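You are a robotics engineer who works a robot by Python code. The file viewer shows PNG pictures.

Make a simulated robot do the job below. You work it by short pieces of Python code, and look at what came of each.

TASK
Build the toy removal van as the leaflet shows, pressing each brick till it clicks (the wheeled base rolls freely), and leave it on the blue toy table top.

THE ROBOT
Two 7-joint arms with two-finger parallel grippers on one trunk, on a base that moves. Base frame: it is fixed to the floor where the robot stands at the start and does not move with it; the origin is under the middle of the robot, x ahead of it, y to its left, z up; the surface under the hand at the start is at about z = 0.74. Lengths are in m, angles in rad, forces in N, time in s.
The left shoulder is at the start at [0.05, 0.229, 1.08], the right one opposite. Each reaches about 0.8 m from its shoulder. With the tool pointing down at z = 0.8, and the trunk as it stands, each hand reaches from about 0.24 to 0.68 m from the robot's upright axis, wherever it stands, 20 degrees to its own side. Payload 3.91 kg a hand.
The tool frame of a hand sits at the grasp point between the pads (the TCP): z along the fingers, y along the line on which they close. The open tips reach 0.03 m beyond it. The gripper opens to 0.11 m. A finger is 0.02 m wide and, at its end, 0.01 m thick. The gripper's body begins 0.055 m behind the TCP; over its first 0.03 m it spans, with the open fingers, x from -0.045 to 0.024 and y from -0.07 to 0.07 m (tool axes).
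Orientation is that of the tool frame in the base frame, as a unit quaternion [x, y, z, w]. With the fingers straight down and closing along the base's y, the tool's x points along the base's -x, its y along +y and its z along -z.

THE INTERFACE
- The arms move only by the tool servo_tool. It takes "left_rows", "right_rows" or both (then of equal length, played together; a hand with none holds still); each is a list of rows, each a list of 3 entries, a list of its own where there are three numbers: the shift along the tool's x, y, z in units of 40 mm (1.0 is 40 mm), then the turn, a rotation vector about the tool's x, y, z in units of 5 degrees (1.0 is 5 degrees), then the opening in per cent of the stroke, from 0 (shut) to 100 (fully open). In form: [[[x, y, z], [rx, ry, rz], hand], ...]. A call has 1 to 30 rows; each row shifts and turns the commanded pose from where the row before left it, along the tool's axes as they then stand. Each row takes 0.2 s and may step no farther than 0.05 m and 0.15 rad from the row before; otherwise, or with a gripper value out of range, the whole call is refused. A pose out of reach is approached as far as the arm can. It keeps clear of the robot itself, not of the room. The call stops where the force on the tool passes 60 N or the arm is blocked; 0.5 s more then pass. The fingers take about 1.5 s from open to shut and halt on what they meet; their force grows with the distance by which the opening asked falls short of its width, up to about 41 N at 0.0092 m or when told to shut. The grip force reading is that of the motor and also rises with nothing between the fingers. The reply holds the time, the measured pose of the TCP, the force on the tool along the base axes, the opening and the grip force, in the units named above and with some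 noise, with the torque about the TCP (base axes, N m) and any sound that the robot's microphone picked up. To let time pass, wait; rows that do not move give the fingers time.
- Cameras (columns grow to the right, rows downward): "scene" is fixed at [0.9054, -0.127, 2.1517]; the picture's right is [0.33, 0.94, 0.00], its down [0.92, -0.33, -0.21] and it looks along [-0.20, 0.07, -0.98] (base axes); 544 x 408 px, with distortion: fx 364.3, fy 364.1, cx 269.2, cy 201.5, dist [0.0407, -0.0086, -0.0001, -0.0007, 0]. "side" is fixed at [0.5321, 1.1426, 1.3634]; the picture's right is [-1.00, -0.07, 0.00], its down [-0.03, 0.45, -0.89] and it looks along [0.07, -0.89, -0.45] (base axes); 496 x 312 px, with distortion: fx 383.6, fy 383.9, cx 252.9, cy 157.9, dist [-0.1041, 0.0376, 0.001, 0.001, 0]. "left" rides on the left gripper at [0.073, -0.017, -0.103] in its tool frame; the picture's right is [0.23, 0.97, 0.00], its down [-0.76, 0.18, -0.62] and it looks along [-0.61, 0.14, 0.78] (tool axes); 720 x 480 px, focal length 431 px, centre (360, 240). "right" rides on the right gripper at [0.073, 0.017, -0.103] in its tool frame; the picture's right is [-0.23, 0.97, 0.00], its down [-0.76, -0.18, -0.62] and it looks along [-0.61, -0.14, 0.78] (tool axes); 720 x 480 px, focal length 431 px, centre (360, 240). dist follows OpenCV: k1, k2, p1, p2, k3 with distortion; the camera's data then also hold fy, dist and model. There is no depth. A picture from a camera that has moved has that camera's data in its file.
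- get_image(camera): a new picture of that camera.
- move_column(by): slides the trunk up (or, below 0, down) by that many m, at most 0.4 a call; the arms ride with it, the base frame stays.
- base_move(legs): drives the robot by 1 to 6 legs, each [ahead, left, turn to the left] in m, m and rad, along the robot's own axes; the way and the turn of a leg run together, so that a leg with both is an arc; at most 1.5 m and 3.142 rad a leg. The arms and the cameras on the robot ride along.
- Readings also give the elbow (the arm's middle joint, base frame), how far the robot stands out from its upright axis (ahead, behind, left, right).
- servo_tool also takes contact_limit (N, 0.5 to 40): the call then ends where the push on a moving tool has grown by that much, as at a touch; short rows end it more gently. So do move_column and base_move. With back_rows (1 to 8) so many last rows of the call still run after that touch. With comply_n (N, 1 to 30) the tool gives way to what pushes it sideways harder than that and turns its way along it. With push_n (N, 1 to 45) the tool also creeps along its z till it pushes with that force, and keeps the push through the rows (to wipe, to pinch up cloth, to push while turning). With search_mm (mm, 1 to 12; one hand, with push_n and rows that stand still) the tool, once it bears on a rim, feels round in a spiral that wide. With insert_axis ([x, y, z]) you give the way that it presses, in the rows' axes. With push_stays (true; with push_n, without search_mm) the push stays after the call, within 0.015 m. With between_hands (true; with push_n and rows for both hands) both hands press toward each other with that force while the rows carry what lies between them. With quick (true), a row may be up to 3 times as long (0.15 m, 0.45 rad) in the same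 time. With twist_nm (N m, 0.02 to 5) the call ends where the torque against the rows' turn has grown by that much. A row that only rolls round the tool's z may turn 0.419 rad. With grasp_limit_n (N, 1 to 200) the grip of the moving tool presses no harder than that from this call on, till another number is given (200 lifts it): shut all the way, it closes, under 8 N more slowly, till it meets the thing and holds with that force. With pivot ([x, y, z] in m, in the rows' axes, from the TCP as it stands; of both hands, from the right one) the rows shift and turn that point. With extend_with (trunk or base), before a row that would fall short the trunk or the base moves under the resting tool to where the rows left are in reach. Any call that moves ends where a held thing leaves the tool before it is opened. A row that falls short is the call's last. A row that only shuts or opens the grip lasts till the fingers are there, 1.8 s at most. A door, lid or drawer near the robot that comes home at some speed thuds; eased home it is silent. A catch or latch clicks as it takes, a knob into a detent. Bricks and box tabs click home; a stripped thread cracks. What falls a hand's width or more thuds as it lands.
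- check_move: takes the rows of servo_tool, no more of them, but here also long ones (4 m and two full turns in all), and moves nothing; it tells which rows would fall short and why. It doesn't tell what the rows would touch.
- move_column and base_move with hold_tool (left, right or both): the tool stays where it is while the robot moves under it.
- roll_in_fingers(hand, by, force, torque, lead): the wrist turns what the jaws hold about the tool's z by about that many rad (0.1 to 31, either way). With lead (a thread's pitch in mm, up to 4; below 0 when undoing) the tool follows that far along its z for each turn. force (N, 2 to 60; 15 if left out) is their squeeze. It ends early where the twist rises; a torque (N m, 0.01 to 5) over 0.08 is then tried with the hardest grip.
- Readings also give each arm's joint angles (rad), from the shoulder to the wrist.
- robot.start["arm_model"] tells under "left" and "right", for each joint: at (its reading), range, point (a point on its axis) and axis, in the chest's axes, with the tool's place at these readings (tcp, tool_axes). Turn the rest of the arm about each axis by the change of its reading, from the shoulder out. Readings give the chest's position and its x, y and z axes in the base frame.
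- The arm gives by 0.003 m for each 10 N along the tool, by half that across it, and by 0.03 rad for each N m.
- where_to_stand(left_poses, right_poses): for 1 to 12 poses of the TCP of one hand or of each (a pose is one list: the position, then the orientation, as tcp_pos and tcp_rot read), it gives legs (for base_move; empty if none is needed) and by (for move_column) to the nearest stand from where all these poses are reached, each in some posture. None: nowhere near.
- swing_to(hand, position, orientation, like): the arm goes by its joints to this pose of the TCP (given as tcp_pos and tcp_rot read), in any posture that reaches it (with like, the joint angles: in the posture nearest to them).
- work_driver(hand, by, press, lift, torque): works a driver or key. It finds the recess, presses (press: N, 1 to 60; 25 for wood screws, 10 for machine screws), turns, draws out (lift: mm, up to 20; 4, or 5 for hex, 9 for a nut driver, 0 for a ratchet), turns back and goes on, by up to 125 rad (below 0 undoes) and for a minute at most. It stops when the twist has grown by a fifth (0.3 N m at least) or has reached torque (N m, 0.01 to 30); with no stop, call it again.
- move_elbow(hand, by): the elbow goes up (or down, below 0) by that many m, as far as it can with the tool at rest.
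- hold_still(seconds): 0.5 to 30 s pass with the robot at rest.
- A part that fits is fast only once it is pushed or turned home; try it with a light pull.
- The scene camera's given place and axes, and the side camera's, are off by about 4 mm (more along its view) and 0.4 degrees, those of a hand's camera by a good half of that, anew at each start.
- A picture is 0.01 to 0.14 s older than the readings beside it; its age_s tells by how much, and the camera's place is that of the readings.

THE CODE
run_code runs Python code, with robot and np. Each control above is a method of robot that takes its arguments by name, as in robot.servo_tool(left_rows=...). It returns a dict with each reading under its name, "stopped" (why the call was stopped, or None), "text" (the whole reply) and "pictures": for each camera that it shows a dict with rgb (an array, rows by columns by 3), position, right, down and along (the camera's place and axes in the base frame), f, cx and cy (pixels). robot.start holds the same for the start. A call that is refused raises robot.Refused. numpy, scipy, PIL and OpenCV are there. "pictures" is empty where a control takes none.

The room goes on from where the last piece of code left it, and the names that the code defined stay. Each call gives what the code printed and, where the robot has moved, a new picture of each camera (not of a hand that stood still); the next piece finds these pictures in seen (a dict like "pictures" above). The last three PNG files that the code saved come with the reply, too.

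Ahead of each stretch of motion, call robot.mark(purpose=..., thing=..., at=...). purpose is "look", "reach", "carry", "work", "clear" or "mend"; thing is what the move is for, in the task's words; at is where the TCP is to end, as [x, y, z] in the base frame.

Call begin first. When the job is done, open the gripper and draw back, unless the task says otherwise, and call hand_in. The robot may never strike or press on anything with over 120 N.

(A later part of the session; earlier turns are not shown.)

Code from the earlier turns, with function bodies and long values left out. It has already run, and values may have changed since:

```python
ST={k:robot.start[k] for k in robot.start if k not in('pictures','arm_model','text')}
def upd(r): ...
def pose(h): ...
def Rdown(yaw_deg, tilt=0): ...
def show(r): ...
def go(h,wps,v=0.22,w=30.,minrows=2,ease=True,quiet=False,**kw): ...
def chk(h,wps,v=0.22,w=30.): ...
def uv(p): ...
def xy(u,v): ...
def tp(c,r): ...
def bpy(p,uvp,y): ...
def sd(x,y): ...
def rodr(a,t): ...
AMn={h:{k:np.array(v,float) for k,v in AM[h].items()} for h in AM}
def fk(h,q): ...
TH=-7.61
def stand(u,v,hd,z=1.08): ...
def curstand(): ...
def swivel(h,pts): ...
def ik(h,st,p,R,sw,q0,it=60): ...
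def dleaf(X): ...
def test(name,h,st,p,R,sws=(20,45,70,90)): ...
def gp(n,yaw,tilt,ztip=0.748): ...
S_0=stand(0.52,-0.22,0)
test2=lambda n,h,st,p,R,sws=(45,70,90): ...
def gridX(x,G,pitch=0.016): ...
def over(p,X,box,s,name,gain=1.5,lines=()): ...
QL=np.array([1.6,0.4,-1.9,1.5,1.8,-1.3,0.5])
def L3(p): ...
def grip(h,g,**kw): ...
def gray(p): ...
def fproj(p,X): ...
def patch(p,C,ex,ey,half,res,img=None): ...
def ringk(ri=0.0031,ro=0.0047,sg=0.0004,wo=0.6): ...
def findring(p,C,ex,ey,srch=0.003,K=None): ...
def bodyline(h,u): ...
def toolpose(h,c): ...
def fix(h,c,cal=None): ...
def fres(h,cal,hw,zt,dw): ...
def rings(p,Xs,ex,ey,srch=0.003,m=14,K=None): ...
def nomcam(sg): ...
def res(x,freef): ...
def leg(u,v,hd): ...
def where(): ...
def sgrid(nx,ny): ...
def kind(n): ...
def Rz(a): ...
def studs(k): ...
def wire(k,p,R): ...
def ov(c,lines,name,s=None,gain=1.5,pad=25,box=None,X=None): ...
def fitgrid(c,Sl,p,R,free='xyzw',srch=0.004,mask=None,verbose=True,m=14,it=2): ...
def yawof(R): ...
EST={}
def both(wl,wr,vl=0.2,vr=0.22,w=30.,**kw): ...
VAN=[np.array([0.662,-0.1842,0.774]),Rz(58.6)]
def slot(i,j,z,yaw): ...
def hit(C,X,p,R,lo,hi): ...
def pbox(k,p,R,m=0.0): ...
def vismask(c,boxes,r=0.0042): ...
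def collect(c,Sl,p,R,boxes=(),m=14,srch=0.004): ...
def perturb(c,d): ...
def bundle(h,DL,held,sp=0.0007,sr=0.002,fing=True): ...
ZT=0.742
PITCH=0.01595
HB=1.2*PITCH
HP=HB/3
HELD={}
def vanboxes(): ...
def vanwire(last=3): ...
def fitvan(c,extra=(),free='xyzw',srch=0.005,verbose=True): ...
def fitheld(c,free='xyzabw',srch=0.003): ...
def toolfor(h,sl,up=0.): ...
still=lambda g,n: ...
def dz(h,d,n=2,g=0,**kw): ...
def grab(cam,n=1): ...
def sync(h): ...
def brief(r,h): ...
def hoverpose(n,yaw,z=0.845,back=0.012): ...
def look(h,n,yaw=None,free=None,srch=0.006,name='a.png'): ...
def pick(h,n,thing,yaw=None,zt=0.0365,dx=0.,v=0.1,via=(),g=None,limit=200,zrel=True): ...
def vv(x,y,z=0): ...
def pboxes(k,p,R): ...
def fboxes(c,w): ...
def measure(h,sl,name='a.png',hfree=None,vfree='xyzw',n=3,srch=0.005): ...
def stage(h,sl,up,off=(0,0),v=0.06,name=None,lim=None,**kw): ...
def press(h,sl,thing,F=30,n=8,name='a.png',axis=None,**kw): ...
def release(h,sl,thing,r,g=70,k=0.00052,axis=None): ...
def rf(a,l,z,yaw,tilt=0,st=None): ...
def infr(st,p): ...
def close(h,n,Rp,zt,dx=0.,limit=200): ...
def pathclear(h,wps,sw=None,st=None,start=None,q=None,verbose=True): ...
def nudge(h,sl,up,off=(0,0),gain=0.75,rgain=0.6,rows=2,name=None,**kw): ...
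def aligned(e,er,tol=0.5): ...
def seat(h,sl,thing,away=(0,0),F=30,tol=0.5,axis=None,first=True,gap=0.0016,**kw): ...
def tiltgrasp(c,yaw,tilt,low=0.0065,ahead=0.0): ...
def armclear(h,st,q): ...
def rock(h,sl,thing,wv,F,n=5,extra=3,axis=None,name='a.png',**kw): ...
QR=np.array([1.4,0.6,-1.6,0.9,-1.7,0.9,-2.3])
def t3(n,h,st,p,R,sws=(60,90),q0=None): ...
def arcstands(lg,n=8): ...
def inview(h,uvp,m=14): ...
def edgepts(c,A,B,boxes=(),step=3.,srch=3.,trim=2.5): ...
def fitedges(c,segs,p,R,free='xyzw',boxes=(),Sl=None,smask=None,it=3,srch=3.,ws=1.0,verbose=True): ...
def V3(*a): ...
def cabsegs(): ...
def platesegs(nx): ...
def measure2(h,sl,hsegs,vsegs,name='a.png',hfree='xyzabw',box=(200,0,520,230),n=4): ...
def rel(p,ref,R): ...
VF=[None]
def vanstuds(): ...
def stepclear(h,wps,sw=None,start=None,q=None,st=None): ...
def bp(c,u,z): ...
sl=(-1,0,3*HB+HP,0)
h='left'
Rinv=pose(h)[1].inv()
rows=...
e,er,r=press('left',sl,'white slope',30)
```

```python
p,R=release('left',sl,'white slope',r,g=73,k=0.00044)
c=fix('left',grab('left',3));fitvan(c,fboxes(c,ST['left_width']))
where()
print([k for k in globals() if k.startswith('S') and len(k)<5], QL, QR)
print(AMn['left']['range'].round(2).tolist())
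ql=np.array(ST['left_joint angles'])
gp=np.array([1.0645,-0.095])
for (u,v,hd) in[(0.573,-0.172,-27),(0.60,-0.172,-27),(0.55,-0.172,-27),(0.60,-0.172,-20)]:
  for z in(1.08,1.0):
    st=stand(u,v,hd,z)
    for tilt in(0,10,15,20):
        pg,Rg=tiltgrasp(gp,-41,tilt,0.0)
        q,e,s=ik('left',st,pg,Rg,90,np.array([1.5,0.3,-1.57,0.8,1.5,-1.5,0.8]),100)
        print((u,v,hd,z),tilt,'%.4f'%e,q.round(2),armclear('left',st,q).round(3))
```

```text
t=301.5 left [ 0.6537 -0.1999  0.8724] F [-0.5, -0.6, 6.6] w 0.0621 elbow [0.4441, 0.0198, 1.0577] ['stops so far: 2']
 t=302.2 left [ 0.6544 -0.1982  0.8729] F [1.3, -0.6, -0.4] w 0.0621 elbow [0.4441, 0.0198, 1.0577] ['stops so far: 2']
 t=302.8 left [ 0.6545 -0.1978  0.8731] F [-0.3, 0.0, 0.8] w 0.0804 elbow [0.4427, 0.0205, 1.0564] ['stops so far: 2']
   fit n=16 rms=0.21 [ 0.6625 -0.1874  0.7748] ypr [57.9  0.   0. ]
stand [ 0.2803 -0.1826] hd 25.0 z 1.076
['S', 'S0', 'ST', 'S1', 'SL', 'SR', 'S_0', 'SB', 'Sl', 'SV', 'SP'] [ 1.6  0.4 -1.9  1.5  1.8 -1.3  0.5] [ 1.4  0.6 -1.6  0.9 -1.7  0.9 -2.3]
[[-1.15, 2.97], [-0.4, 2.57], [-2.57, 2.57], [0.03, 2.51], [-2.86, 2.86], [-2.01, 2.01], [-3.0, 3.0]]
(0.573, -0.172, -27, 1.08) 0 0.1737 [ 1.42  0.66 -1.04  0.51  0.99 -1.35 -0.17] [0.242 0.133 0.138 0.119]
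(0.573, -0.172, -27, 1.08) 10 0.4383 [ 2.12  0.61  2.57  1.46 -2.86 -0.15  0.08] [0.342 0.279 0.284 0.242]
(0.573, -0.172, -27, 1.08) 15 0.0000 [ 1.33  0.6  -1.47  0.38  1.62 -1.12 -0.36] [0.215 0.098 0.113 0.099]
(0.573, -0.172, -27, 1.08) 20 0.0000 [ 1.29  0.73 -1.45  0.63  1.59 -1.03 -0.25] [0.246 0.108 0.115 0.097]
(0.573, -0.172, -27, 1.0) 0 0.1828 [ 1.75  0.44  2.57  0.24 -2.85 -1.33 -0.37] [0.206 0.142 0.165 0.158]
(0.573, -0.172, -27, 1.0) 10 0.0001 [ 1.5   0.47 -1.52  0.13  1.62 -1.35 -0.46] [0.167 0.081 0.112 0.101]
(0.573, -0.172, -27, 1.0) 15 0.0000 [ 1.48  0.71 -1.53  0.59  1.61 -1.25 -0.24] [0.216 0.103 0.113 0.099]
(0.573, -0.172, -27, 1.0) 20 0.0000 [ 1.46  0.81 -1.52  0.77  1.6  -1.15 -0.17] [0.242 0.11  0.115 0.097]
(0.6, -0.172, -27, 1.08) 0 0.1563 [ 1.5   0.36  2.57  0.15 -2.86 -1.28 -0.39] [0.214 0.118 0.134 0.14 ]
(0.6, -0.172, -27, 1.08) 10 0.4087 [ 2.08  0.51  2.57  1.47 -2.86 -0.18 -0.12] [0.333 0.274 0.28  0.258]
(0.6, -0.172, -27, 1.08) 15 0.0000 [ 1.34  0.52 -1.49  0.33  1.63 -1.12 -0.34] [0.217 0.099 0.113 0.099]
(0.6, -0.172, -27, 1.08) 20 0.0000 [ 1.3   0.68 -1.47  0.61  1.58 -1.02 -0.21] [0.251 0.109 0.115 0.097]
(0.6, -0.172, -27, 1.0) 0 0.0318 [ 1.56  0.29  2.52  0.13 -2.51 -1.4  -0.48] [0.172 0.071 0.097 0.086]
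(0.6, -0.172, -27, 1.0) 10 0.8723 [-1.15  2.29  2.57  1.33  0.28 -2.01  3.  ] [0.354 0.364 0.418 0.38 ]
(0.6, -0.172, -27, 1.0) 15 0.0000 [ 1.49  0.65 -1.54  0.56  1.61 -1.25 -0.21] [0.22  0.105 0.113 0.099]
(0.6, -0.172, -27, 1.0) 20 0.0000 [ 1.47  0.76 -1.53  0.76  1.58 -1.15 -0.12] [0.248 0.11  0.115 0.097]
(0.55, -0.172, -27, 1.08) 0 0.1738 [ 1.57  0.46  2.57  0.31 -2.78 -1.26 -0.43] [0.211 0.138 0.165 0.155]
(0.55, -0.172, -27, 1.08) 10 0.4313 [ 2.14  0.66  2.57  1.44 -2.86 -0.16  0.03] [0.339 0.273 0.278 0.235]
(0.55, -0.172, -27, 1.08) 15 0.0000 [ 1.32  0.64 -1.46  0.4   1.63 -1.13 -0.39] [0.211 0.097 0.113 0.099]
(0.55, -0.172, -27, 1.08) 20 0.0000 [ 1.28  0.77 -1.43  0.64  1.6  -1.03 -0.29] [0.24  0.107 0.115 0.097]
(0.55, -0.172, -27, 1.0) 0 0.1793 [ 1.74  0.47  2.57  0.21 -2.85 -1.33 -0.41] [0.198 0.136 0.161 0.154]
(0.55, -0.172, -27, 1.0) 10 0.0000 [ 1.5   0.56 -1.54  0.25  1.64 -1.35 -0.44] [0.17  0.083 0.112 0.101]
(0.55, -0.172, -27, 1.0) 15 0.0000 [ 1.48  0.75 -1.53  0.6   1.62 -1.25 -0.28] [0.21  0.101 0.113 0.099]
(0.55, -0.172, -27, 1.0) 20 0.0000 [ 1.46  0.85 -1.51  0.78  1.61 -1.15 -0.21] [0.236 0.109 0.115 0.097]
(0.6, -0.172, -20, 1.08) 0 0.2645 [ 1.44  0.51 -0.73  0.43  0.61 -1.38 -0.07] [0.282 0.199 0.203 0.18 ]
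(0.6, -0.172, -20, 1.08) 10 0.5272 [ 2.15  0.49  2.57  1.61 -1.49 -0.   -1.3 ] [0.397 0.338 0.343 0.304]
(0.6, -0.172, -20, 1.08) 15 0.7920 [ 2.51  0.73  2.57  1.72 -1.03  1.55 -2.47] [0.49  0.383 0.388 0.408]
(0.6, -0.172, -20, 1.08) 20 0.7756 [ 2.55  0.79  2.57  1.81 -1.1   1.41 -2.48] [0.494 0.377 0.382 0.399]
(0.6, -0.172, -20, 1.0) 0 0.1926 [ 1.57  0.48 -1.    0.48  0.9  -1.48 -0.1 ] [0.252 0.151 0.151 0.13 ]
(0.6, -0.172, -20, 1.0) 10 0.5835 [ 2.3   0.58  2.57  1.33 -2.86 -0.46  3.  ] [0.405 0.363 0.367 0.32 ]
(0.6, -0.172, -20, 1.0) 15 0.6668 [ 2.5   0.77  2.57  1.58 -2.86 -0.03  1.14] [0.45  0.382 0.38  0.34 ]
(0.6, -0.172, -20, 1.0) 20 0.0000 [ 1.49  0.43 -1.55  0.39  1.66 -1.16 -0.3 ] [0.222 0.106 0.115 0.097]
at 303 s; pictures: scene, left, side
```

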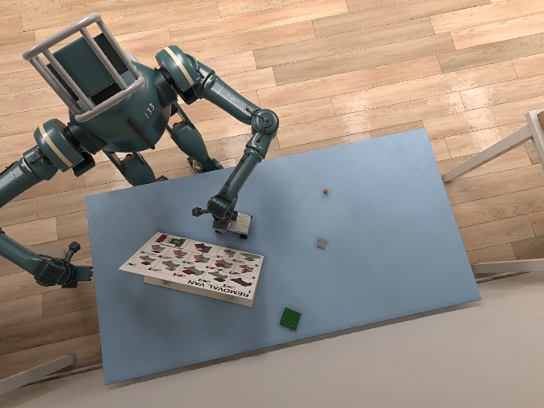

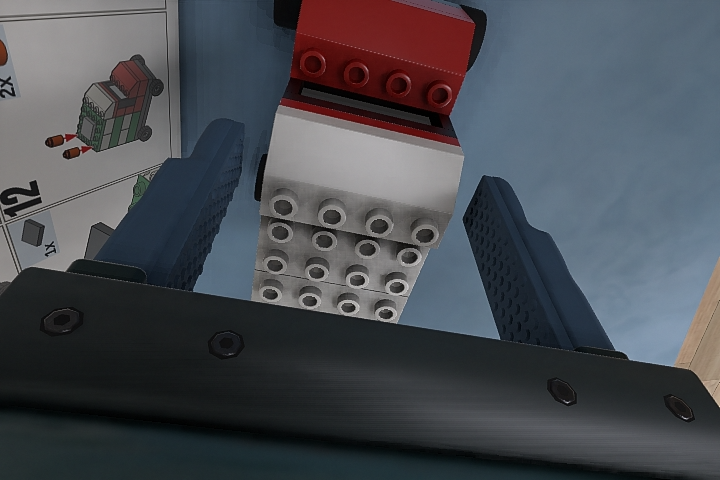

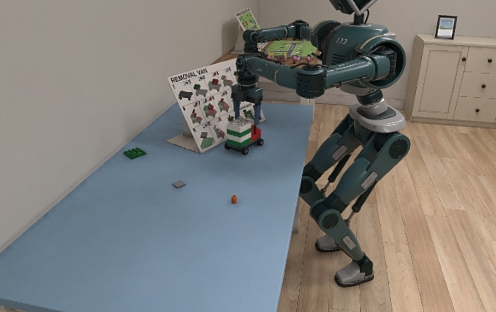

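```python
c=fix('left',grab('left',6))
VF[0]=lambda S_: ~((np.abs(S_[:,0]+0.5*PITCH)<0.002)&(S_[:,2]>4*HB))
fitvan(c,fboxes(c,ST['left_width']));VF[0]=None
sp,sR=slot(*sl)
pp,RR,rms,n=fitgrid(c,studs('slope'),sp,sR,'xyzw',0.003);print((VAN[1].inv().apply(pp-sp)*1e3).round(2))
ov(c,wire('slope',sp,sR)+wire('p24',*slot(-1,0,3*HB,0)),'a.png',box=(250,70,480,270),s=6,gain=1.3)
ov(c,[],'b.png',box=(250,70,480,170),s=6,gain=1.5)
```

```text
fit n=12 rms=0.04 [ 0.6625 -0.1874  0.7748] ypr [57.9  0.   0. ]
   fit n=4 rms=0.04 [ 0.6541 -0.2006  0.8384] ypr [58.  0.  0.]
[ 0.41  0.05 -0.21]
at 303 s; pictures: a.png, b.png
```

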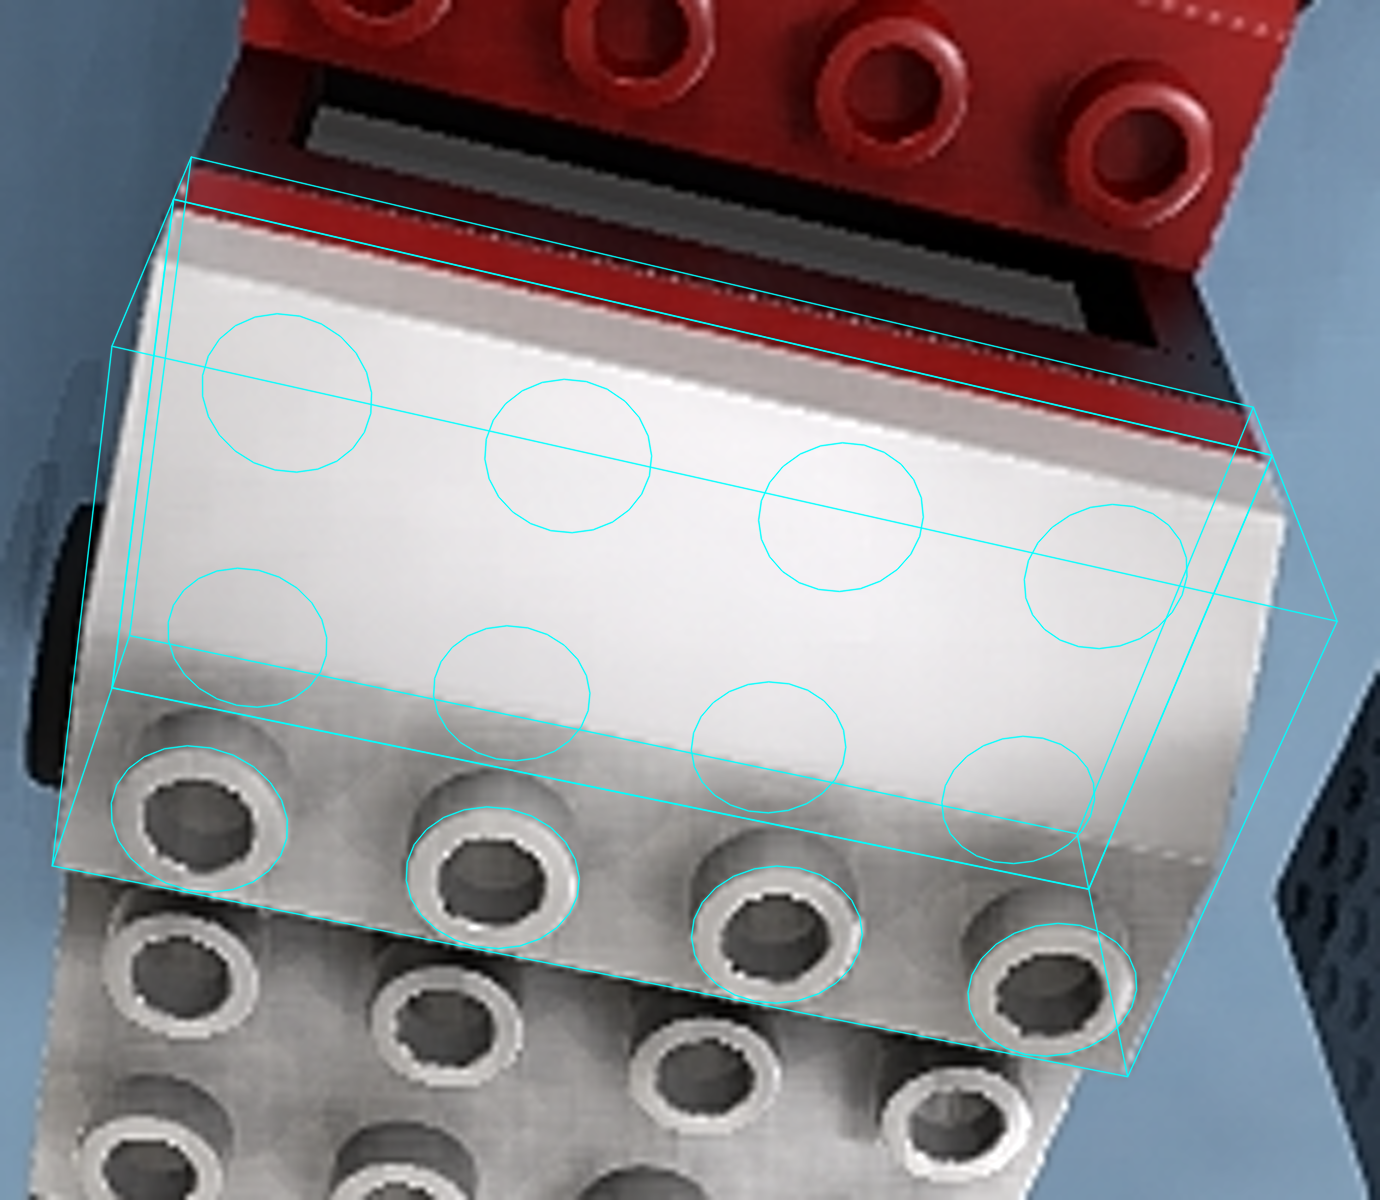

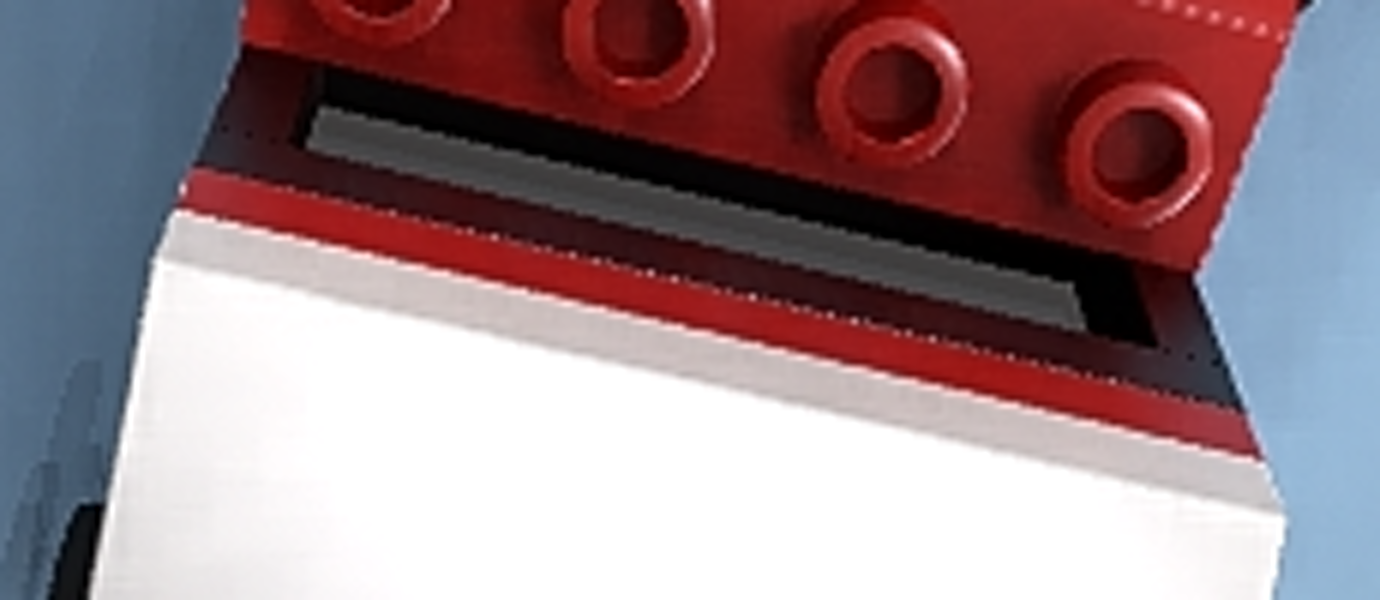

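```python
print('S_0',uv(S_0[0]),yawof(S_0[1])-TH)
vy=yawof(VAN[1])
def best(h,st,p,R,q0s,sw=90):
    out=None
    for q0 in q0s:
        q,e,s=ik(h,st,p,R,sw,np.array(q0,float),80)
        if out is None or e<out[1]-1e-5: out=(q,e)
        if e<1e-4: break
    return out
QLs=[[1.5,0.5,-1.57,1.5,1.57,-1.5,x] for x in(1.0,2.2,-0.5)];QRs=[[1.55,0.1,-1.57,1.2,-1.57,1.55,x] for x in(-1,0.3,-2.3)]
def marg(h,q):
    rg=AMn[h]['range'];return np.minimum(q-rg[:,0],rg[:,1]-q).min()
roof=slot(2,0,4*HB,0)[0]
pg,Rg=tiltgrasp(roof,vy,20,0.0);pg=pg+[0,0,roof[2]-ZT]
tasks=[('gplace','left',pg,Rg),('tile-43','left',np.array([0.844,0.11,0.775]),Rdown(-43)),('tile47','left',np.array([0.844,0.11,0.775]),Rdown(47)),
('tpl58','left',roof+[0,0,0.045],Rdown(vy)),('tpl-32','left',roof+[0,0,0.045],Rdown(vy-90)),('or2','left',np.array([0.655,0.199,0.78]),Rdown(20)),
('Lfar','left',slot(3.5,-1.5,4*HB+HP,0)[0]+[0,0,0.04],Rdown(vy)),('Rnear','right',slot(3.5,1.5,4*HB+HP,0)[0]+[0,0,0.04],Rdown(vy-90)),('Rfar','right',slot(3.5,-1.5,4*HB+HP,0)[0]+[0,0,0.04],Rdown(vy-90))]
for u in(0.42,0.48,0.54):
  for hd in(-10,0,10):
    st=stand(u,-0.175,hd);s=''
    for n,h,p_,R_ in tasks:
        q,e=best(h,st,p_,R_,QLs if h=='left' else QRs);s+=' %s %s'%(n,'%.2f'%marg(h,q) if e<1e-3 else 'X')
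    print(u,hd,s)
```

```text
S_0 [ 0.52 -0.22] 0.0
0.42 -10  gplace 0.15 tile-43 0.62 tile47 0.62 tpl58 0.40 tpl-32 0.40 or2 0.36 Lfar 0.43 Rnear X Rfar X
0.42 0  gplace 0.17 tile-43 0.62 tile47 0.62 tpl58 0.43 tpl-32 0.43 or2 X Lfar 0.42 Rnear 0.05 Rfar 0.08
0.42 10  gplace 0.20 tile-43 0.62 tile47 0.62 tpl58 0.43 tpl-32 0.43 or2 0.60 Lfar 0.42 Rnear 0.30 Rfar 0.34
0.48 -10  gplace 0.14 tile-43 0.61 tile47 0.61 tpl58 0.43 tpl-32 0.43 or2 0.28 Lfar 0.43 Rnear 0.04 Rfar 0.05
0.48 0  gplace 0.16 tile-43 0.62 tile47 0.62 tpl58 0.43 tpl-32 0.43 or2 0.60 Lfar 0.42 Rnear 0.27 Rfar 0.30
0.48 10  gplace 0.18 tile-43 0.62 tile47 0.62 tpl58 0.43 tpl-32 0.43 or2 0.60 Lfar 0.42 Rnear 0.42 Rfar 0.42
0.54 -10  gplace 0.13 tile-43 0.61 tile47 0.61 tpl58 0.36 tpl-32 0.43 or2 0.13 Lfar 0.42 Rnear 0.25 Rfar 0.26
0.54 0  gplace 0.15 tile-43 0.62 tile47 0.62 tpl58 0.43 tpl-32 0.43 or2 0.48 Lfar 0.42 Rnear 0.42 Rfar 0.42
0.54 10  gplace 0.18 tile-43 0.62 tile47 0.62 tpl58 0.43 tpl-32 0.43 or2 0.60 Lfar 0.42 Rnear 0.42 Rfar 0.42
at 303 s; pictures: none, as the robot has not moved
```

```python
SL=stand(0.575,-0.172,-27);cs=curstand()
pg,Rg=tiltgrasp(gp,-41,20,0.0)
hov=pg+[0,0,0.085]-Rz(-41).apply([0.03,0,0])
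# the same pose in the robot's frame, at the present stand
Rrel=Rz(yawof(cs[1]))*SL[1].inv();hnow=np.r_[(cs[0]+Rrel.apply(hov-SL[0]))[:2],hov[2]];Rnow=Rrel*Rg
print(hov,hnow,yawof(Rnow)-180)
p,R=pose('left')
wl=[(p+[0,0,0.035],R,73),(np.array([0.645,-0.06,0.925]),Rdown(45,5),73),(hnow,Rnow,73)]
m,e_,qL=pathclear('left',wl);print(chk('left',wl))
lg=leg(0.575,-0.172,-27);print(lg)
for st in arcstands(lg):
    tl=st[1].apply(fk('left',qL)[0])+st[0];qr=np.array(ST['right_joint angles']);tr=st[1].apply(fk('right',qr)[0])+st[0]
    print(uv(st[0]).round(3),tl.round(3),armclear('left',st,qL).round(2),tr.round(3),armclear('right',st,qr).round(2))
```

```text
[ 1.034  -0.0685  0.8591] [0.66   0.2311 0.8591] -348.9860718178087
   leaflet clearance (upper,fore,wrist,hand) [0.435 0.203 0.146 0.087] ik err 0.0000 sw 93 
   qmin [ 1.42  0.4  -1.5   1.    1.4  -1.66 -0.07] qmax [ 1.59  0.97 -1.43  1.63  1.55 -1.19  1.9 ]
every row is in reach
[0.005692559781315171, 0.3052265617440963, -0.9078143036751078]
[ 0.28  -0.183] [0.66  0.231 0.859] [0.54 0.44 0.38 0.33] [ 0.679 -0.709  0.881] [0.32 0.13 0.12 0.09]
[ 0.321 -0.198] [0.728 0.211 0.859] [0.54 0.4  0.34 0.29] [ 0.625 -0.724  0.881] [0.35 0.16 0.15 0.13]
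[ 0.364 -0.207] [0.793 0.182 0.859] [0.51 0.36 0.3  0.25] [ 0.57  -0.731  0.881] [0.38 0.19 0.19 0.16]
[ 0.407 -0.211] [0.853 0.146 0.859] [0.47 0.31 0.26 0.22] [ 0.514 -0.732  0.881] [0.41 0.23 0.22 0.19]
[ 0.451 -0.21 ] [0.908 0.101 0.859] [0.43 0.27 0.22 0.18] [ 0.459 -0.725  0.881] [0.43 0.27 0.25 0.23]
[ 0.494 -0.203] [0.958 0.05  0.859] [0.4  0.22 0.18 0.15] [ 0.405 -0.711  0.881] [0.45 0.31 0.29 0.26]
[ 0.535 -0.19 ] [ 1.    -0.007  0.859] [0.36 0.18 0.15 0.12] [ 0.353 -0.69   0.881] [0.47 0.34 0.32 0.28]
[ 0.575 -0.172] [ 1.034 -0.068  0.859] [0.31 0.13 0.11 0.09] [ 0.305 -0.662  0.881] [0.49 0.38 0.34 0.31]
at 303 s; pictures: scene, side
```

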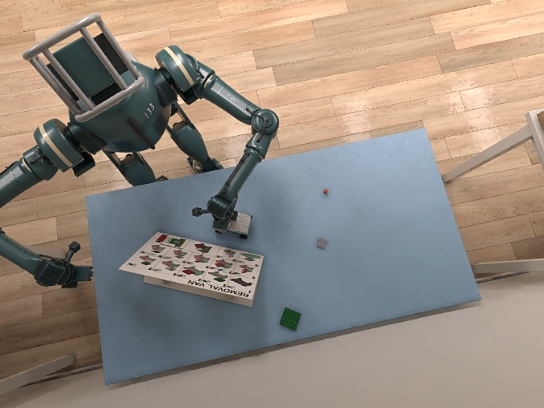

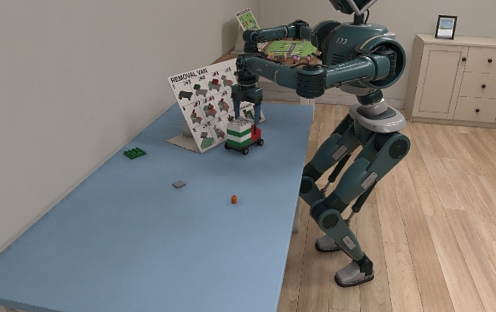

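```python
robot.mark(purpose='reach',thing='green roof plate',at=L3(pg))
r=go('left',wl,v=0.2,w=35,quiet=True);brief(r,'left')
c=fix('left',grab('left',3));OR2PIC=c
if not r['stopped']:
    r=upd(robot.base_move(legs=[leg(0.575,-0.172,-27)]));print(r['text']);where()
```

```text
t=305.9 left [0.6606 0.2301 0.8608] F [0.0, 0.0, -0.8] w 0.0804 elbow [0.3128, 0.1236, 1.053] ['stops so far: 2']
time: 308.9
left_tcp_pos: [1.0324, -0.0654, 0.8616]
left_tcp_rot: [0.341, 0.924, -0.056, 0.164]
left_wrist_force: [-0.3, -1.4, 0.4]
left_torque: [0.01, 0.0, 0.0]
left_width: 0.0804
left_grip_force: 0.1
left_joint angles: [1.431, 0.941, -1.449, 0.997, 1.51, -1.185, -0.061]
left_elbow: [0.731, 0.14, 1.0523]
right_tcp_pos: [0.308, -0.666, 0.8805]
right_tcp_rot: [0.587, 0.81, 0.002, 0.001]
right_wrist_force: [0.8, -0.6, -0.6]
right_torque: [-0.04, 0.02, 0.0]
right_width: 0.0142
right_grip_force: 40.8
right_joint angles: [1.398, 1.59, -1.424, 2.002, -1.574, 1.541, -2.07]
right_elbow: [0.0148, -0.5905, 1.0796]
trunk travel left (down, up): [-0.298, 0.205]
robot x, y, heading: [0.2625, -0.1073, -0.591]
stands out: [0.636, 0.295, 0.529, 0.597]
chest position: [0.2642, -0.1082, 1.0784]
chest axes: [[0.8286, -0.5599, 0.0004], [0.5599, 0.8286, -0.0005], [-0.0001, 0.0006, 1.0]]
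stops so far: 2
stand [ 0.5724 -0.1743] hd -26.4 z 1.078
at 309 s; pictures: scene, right, left, side
```

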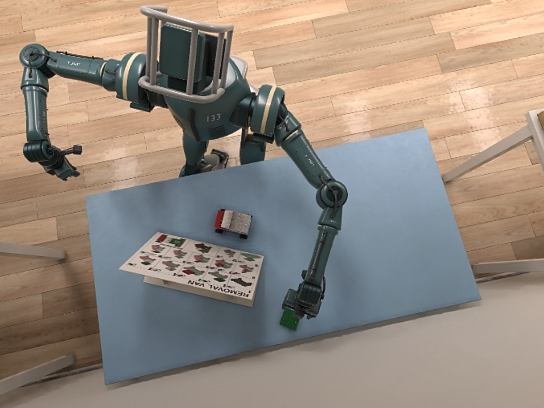

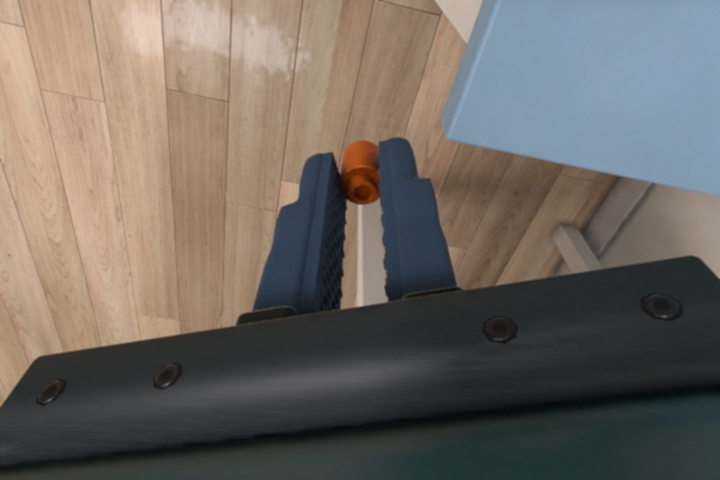

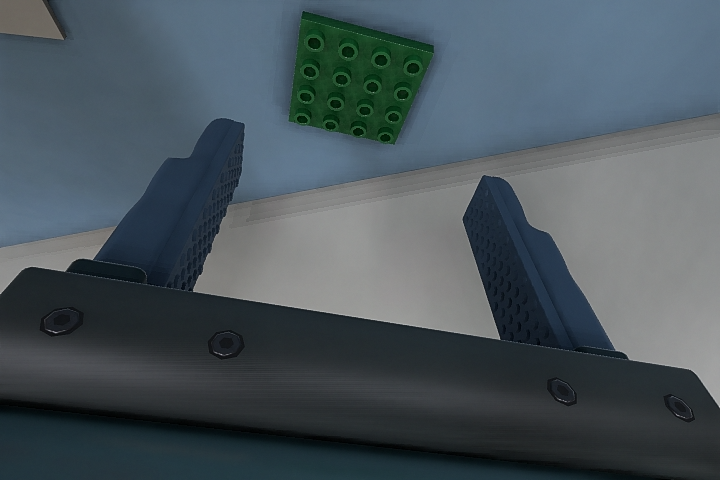

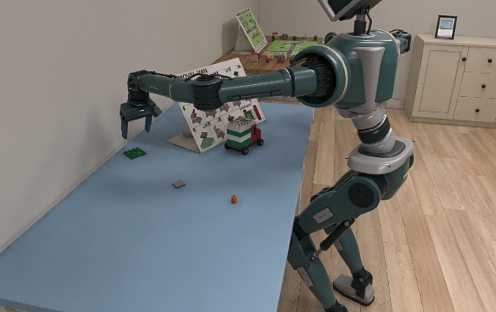

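```python
print(look('left','gplate',-41,srch=0.007)[2:])
pgp,Rgp=EST['gplate'];yw=yawof(Rgp)
for tilt in(16,18,20):
    pg,Rg=tiltgrasp(pgp,yw,tilt,0.003,0.004)
    print(tilt,pg.round(4),chk('left',[(pg+[0,0,0.03],Rg,73),(pg-[0,0,0.005],Rg,73)]));t3('g','left',curstand(),pg,Rg,sws=(90,),q0=np.array(ST['left_joint angles']))
c=OR2PIC;pp,_,_,_=fitgrid(c,studs('round'),EST['or2'][0],Rz(0),'xy',0.006);from PIL import Image;Image.fromarray(np.clip(c['rgb'],0,255).astype(np.uint8)).save('b.png')
```

```text
fit n=16 rms=0.04 [ 1.0642 -0.096   0.7422] ypr [-41.   0.   0.]
(np.float64(0.04093666864646701), 16)
16 [ 1.0609 -0.0931  0.7771] every row is in reach
  g        sw 90 err 0.0000 [ 1.35  0.53 -1.48  0.27  1.66 -1.12 -0.42] [0.206 0.094 0.112 0.098]
18 [ 1.0601 -0.0925  0.7771] every row is in reach
  g        sw 90 err 0.0000 [ 1.33  0.62 -1.47  0.44  1.63 -1.08 -0.34] [0.224 0.101 0.113 0.097]
20 [ 1.0594 -0.0918  0.7771] every row is in reach
  g        sw 90 err 0.0000 [ 1.31  0.67 -1.46  0.54  1.61 -1.04 -0.29] [0.236 0.105 0.114 0.097]
at 309 s; pictures: scene, side, a.png, b.png
```

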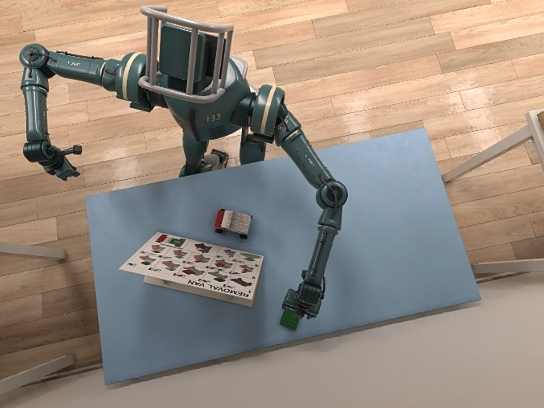

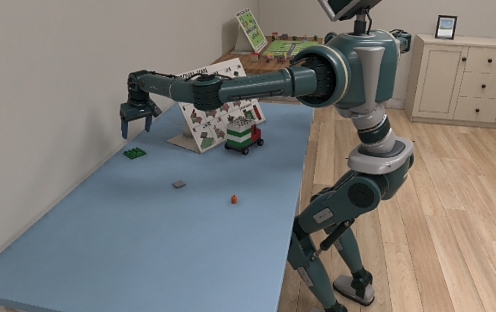

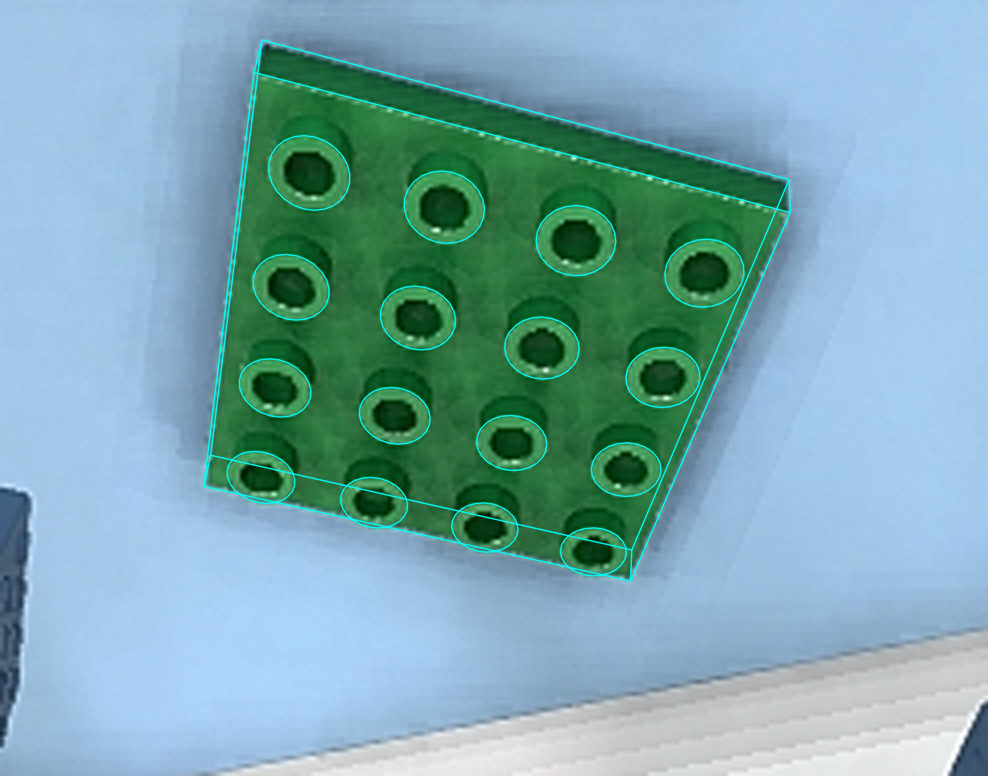

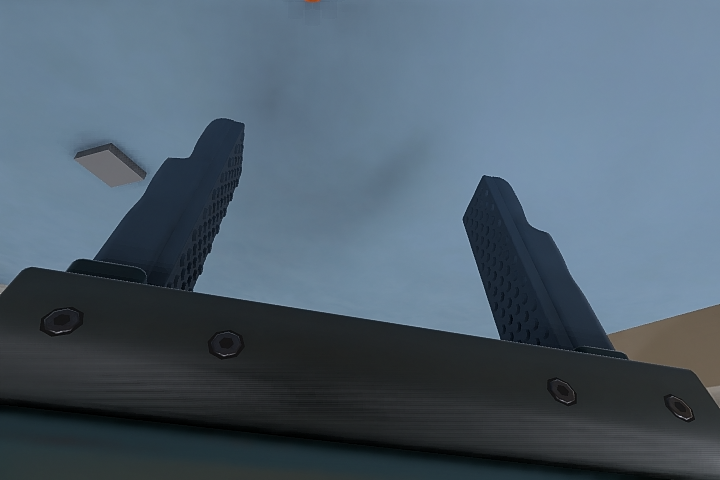

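```python
pg,Rg=tiltgrasp(pgp,yw,18.5,0.003,0.004)
robot.mark(purpose='reach',thing='green roof plate',at=L3(pg-[0,0,0.003]))
r=go('left',[(pg+[0,0,0.025],Rg,73),(pg,Rg,73)],v=0.09,quiet=True);brief(r,'left')
if r['left_wrist_force'][2]<2 and not r['stopped']:
    r=dz('left',-0.006,n=4,g=73,contact_limit=2.5);brief(r,'left');print(r['stopped'])
sync('left');print(look('left','gplate',-41,srch=0.004)[2:])
pt,Rt=pose('left');print('plate in tool',(Rt.inv().apply(EST['gplate'][0]-pt)*1e3).round(2),'low corner above plate foot',((pt+Rt.apply([0.01,0,0.0305]))[2]-EST['gplate'][0][2])*1e3)
```

```text
t=310.7 left [ 1.0602 -0.092   0.7772] F [0.4, 0.2, 0.6] w 0.0804 elbow [0.7374, 0.0508, 1.0126] ['stops so far: 2']
 t=312.2 left [ 1.0586 -0.0921  0.7714] F [-0.7, 0.4, 0.3] w 0.0804 elbow [0.734, 0.0485, 1.0116] ['stops so far: 2']
None
   fit n=16 rms=0.09 [ 1.064  -0.0973  0.7431] ypr [-41.15   0.     0.  ]
(np.float64(0.08512071581104548), 16)
plate in tool [ 3.9   0.84 30.58] low corner above plate foot -1.8470538467344477
at 312 s; pictures: scene, left, side, a.png
```

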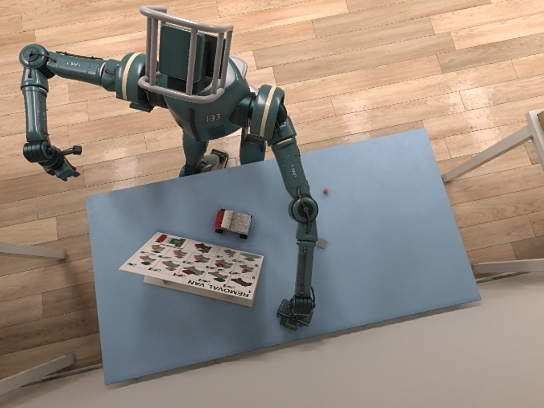

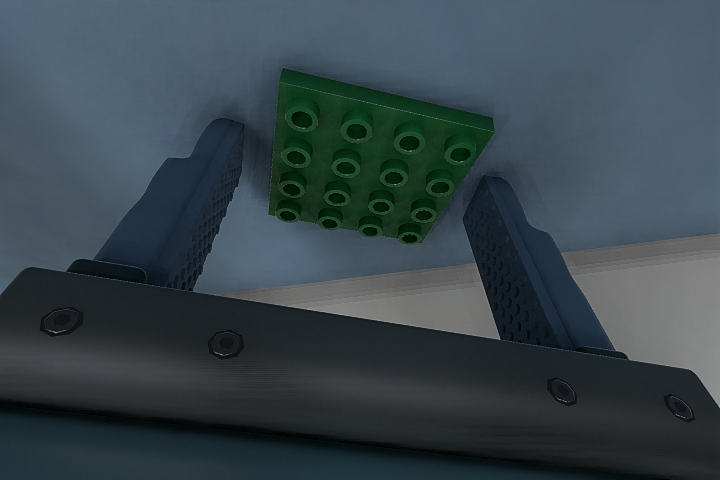

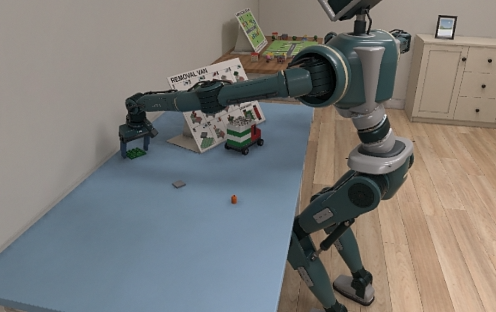

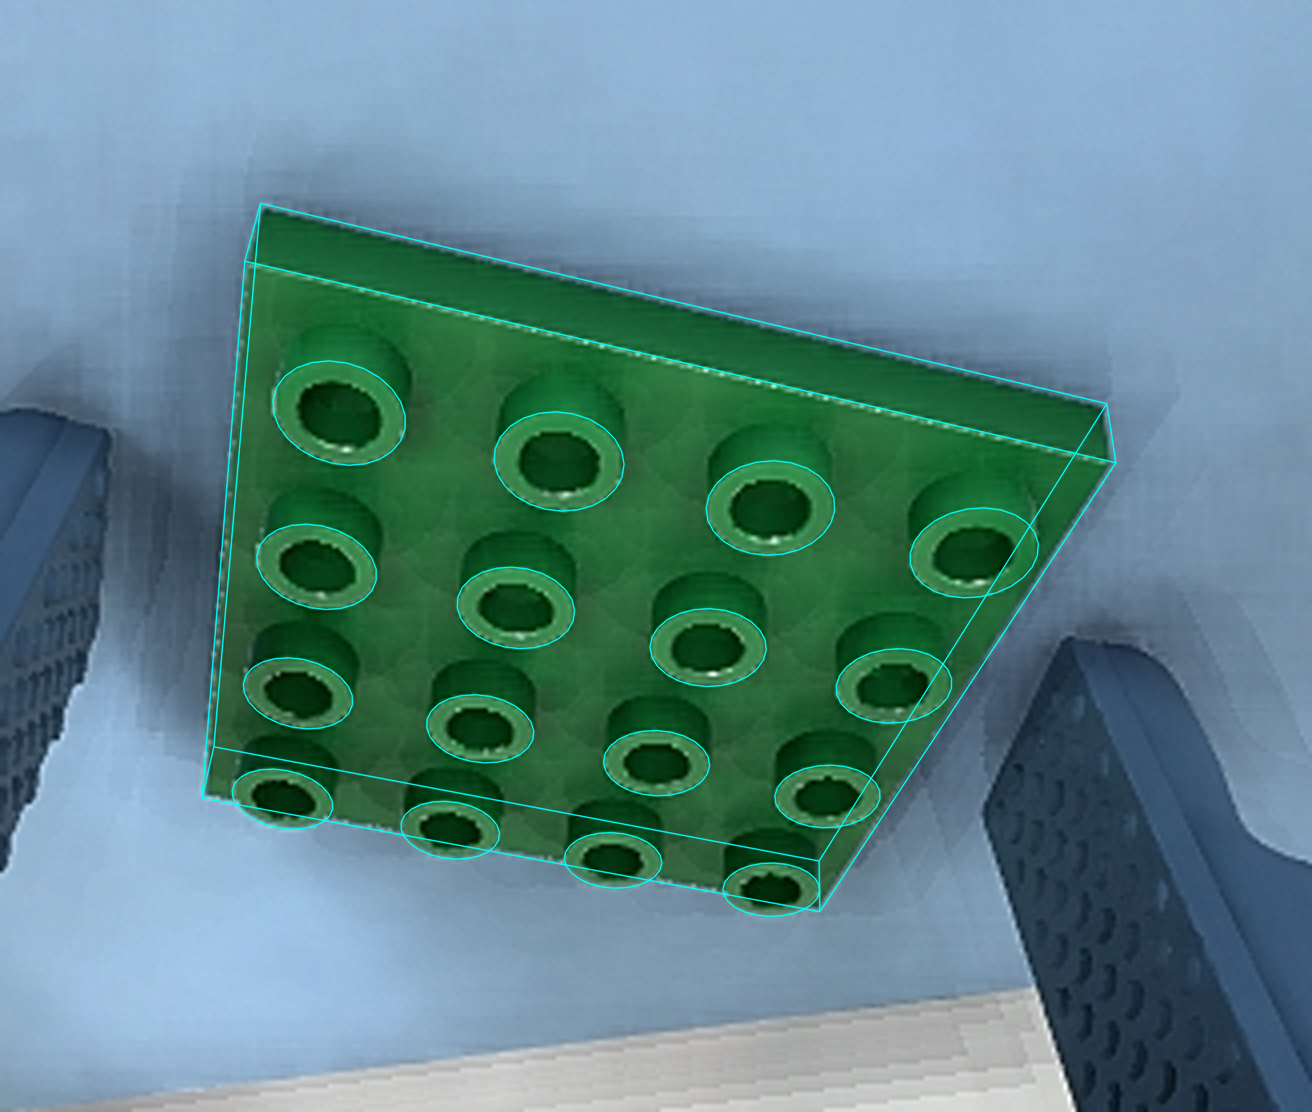

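```python
r=dz('left',-0.004,n=4,g=73,contact_limit=2.5);brief(r,'left');print(r['stopped'])
sync('left');look('left','gplate',-41,srch=0.004,name=None)
pt,Rt=pose('left');print('plate in tool',(Rt.inv().apply(EST['gplate'][0]-pt)*1e3).round(2),'tcp above',(pt[2]-EST['gplate'][0][2])*1e3)
```

```text
t=313.4 left [ 1.0584 -0.0918  0.7712] F [-0.9, -0.4, 0.3] w 0.0801 elbow [0.7373, 0.0475, 1.0097] ['stops so far: 2', "stopped in row 3 (left hand): the force on the tool changed by as much as was asked; the commanded pose now lies on the row's line, as far along as the tool got"]
stopped in row 3 (left hand): the force on the tool changed by as much as was asked; the commanded pose now lies on the row's line, as far along as the tool got
   fit n=16 rms=0.08 [ 1.064  -0.0975  0.7431] ypr [-41.14   0.     0.  ]
plate in tool [ 3.43  0.61 30.45] tcp above 29.990017833613436
at 313 s; pictures: scene, side
```

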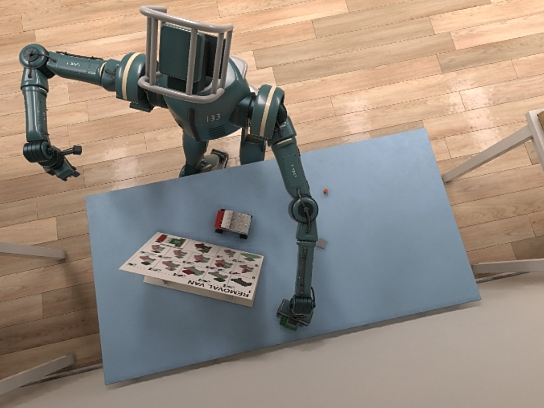

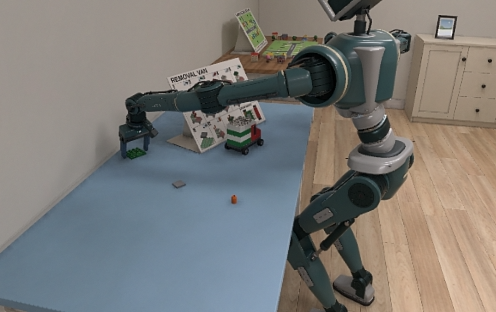

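```python
c=close('left','gplate',EST['gplate'][1],0)
fitheld(c,'xyzabw',0.003)
k,hp,hR=HELD['left'];pt,Rt=c['tool'];print('plate tilt',(Rt*hR).as_euler('ZYX',degrees=True).round(2), ST['left_wrist_force'])
ov(c,wire(k,pt+Rt.apply(hp),Rt*hR),'a.png',gain=1.8,pad=50,s=3)
sl=(2,0,4*HB,0)
S1=stand(0.54,-0.18,4);cs=curstand()
tp_,tR=toolfor('left',sl,0.03)
q,e=best('left',S1,tp_,tR,QLs);print(q.round(2),e,armclear('left',S1,q).round(3))
for hd in(-26,-15):
    st=stand(0.57,-0.175,hd);q,e=best('left',st,tp_,tR,QLs);print(hd,q.round(2),e,armclear('left',st,q).round(3))
```

```text
width 0.0625 41.2 None
   held n=16 rms=0.10 [ 4.31 -0.26 30.05] rot [ 0.17 18.26  0.03]
   held n=16 rms=0.07 [ 4.23 -0.22 30.14] rot [ 0.01 18.15  0.01]
plate tilt [-40.96  -0.24  -0.06] [-0.1, 0.0, 0.1]
[ 1.59  0.12 -1.55  1.65  1.42 -1.86  2.57] 1.5857177019080764e-10 [0.347 0.205 0.152 0.097]
-26 [ 1.59  0.71 -1.56  2.08  1.55 -1.9   2.97] 8.417032143624831e-10 [0.273 0.205 0.152 0.097]
-15 [ 1.59  0.45 -1.55  1.9   1.5  -1.89  2.84] 2.9129156924717377e-10 [0.297 0.205 0.152 0.097]
at 315 s; pictures: scene, left, side, a.png
```

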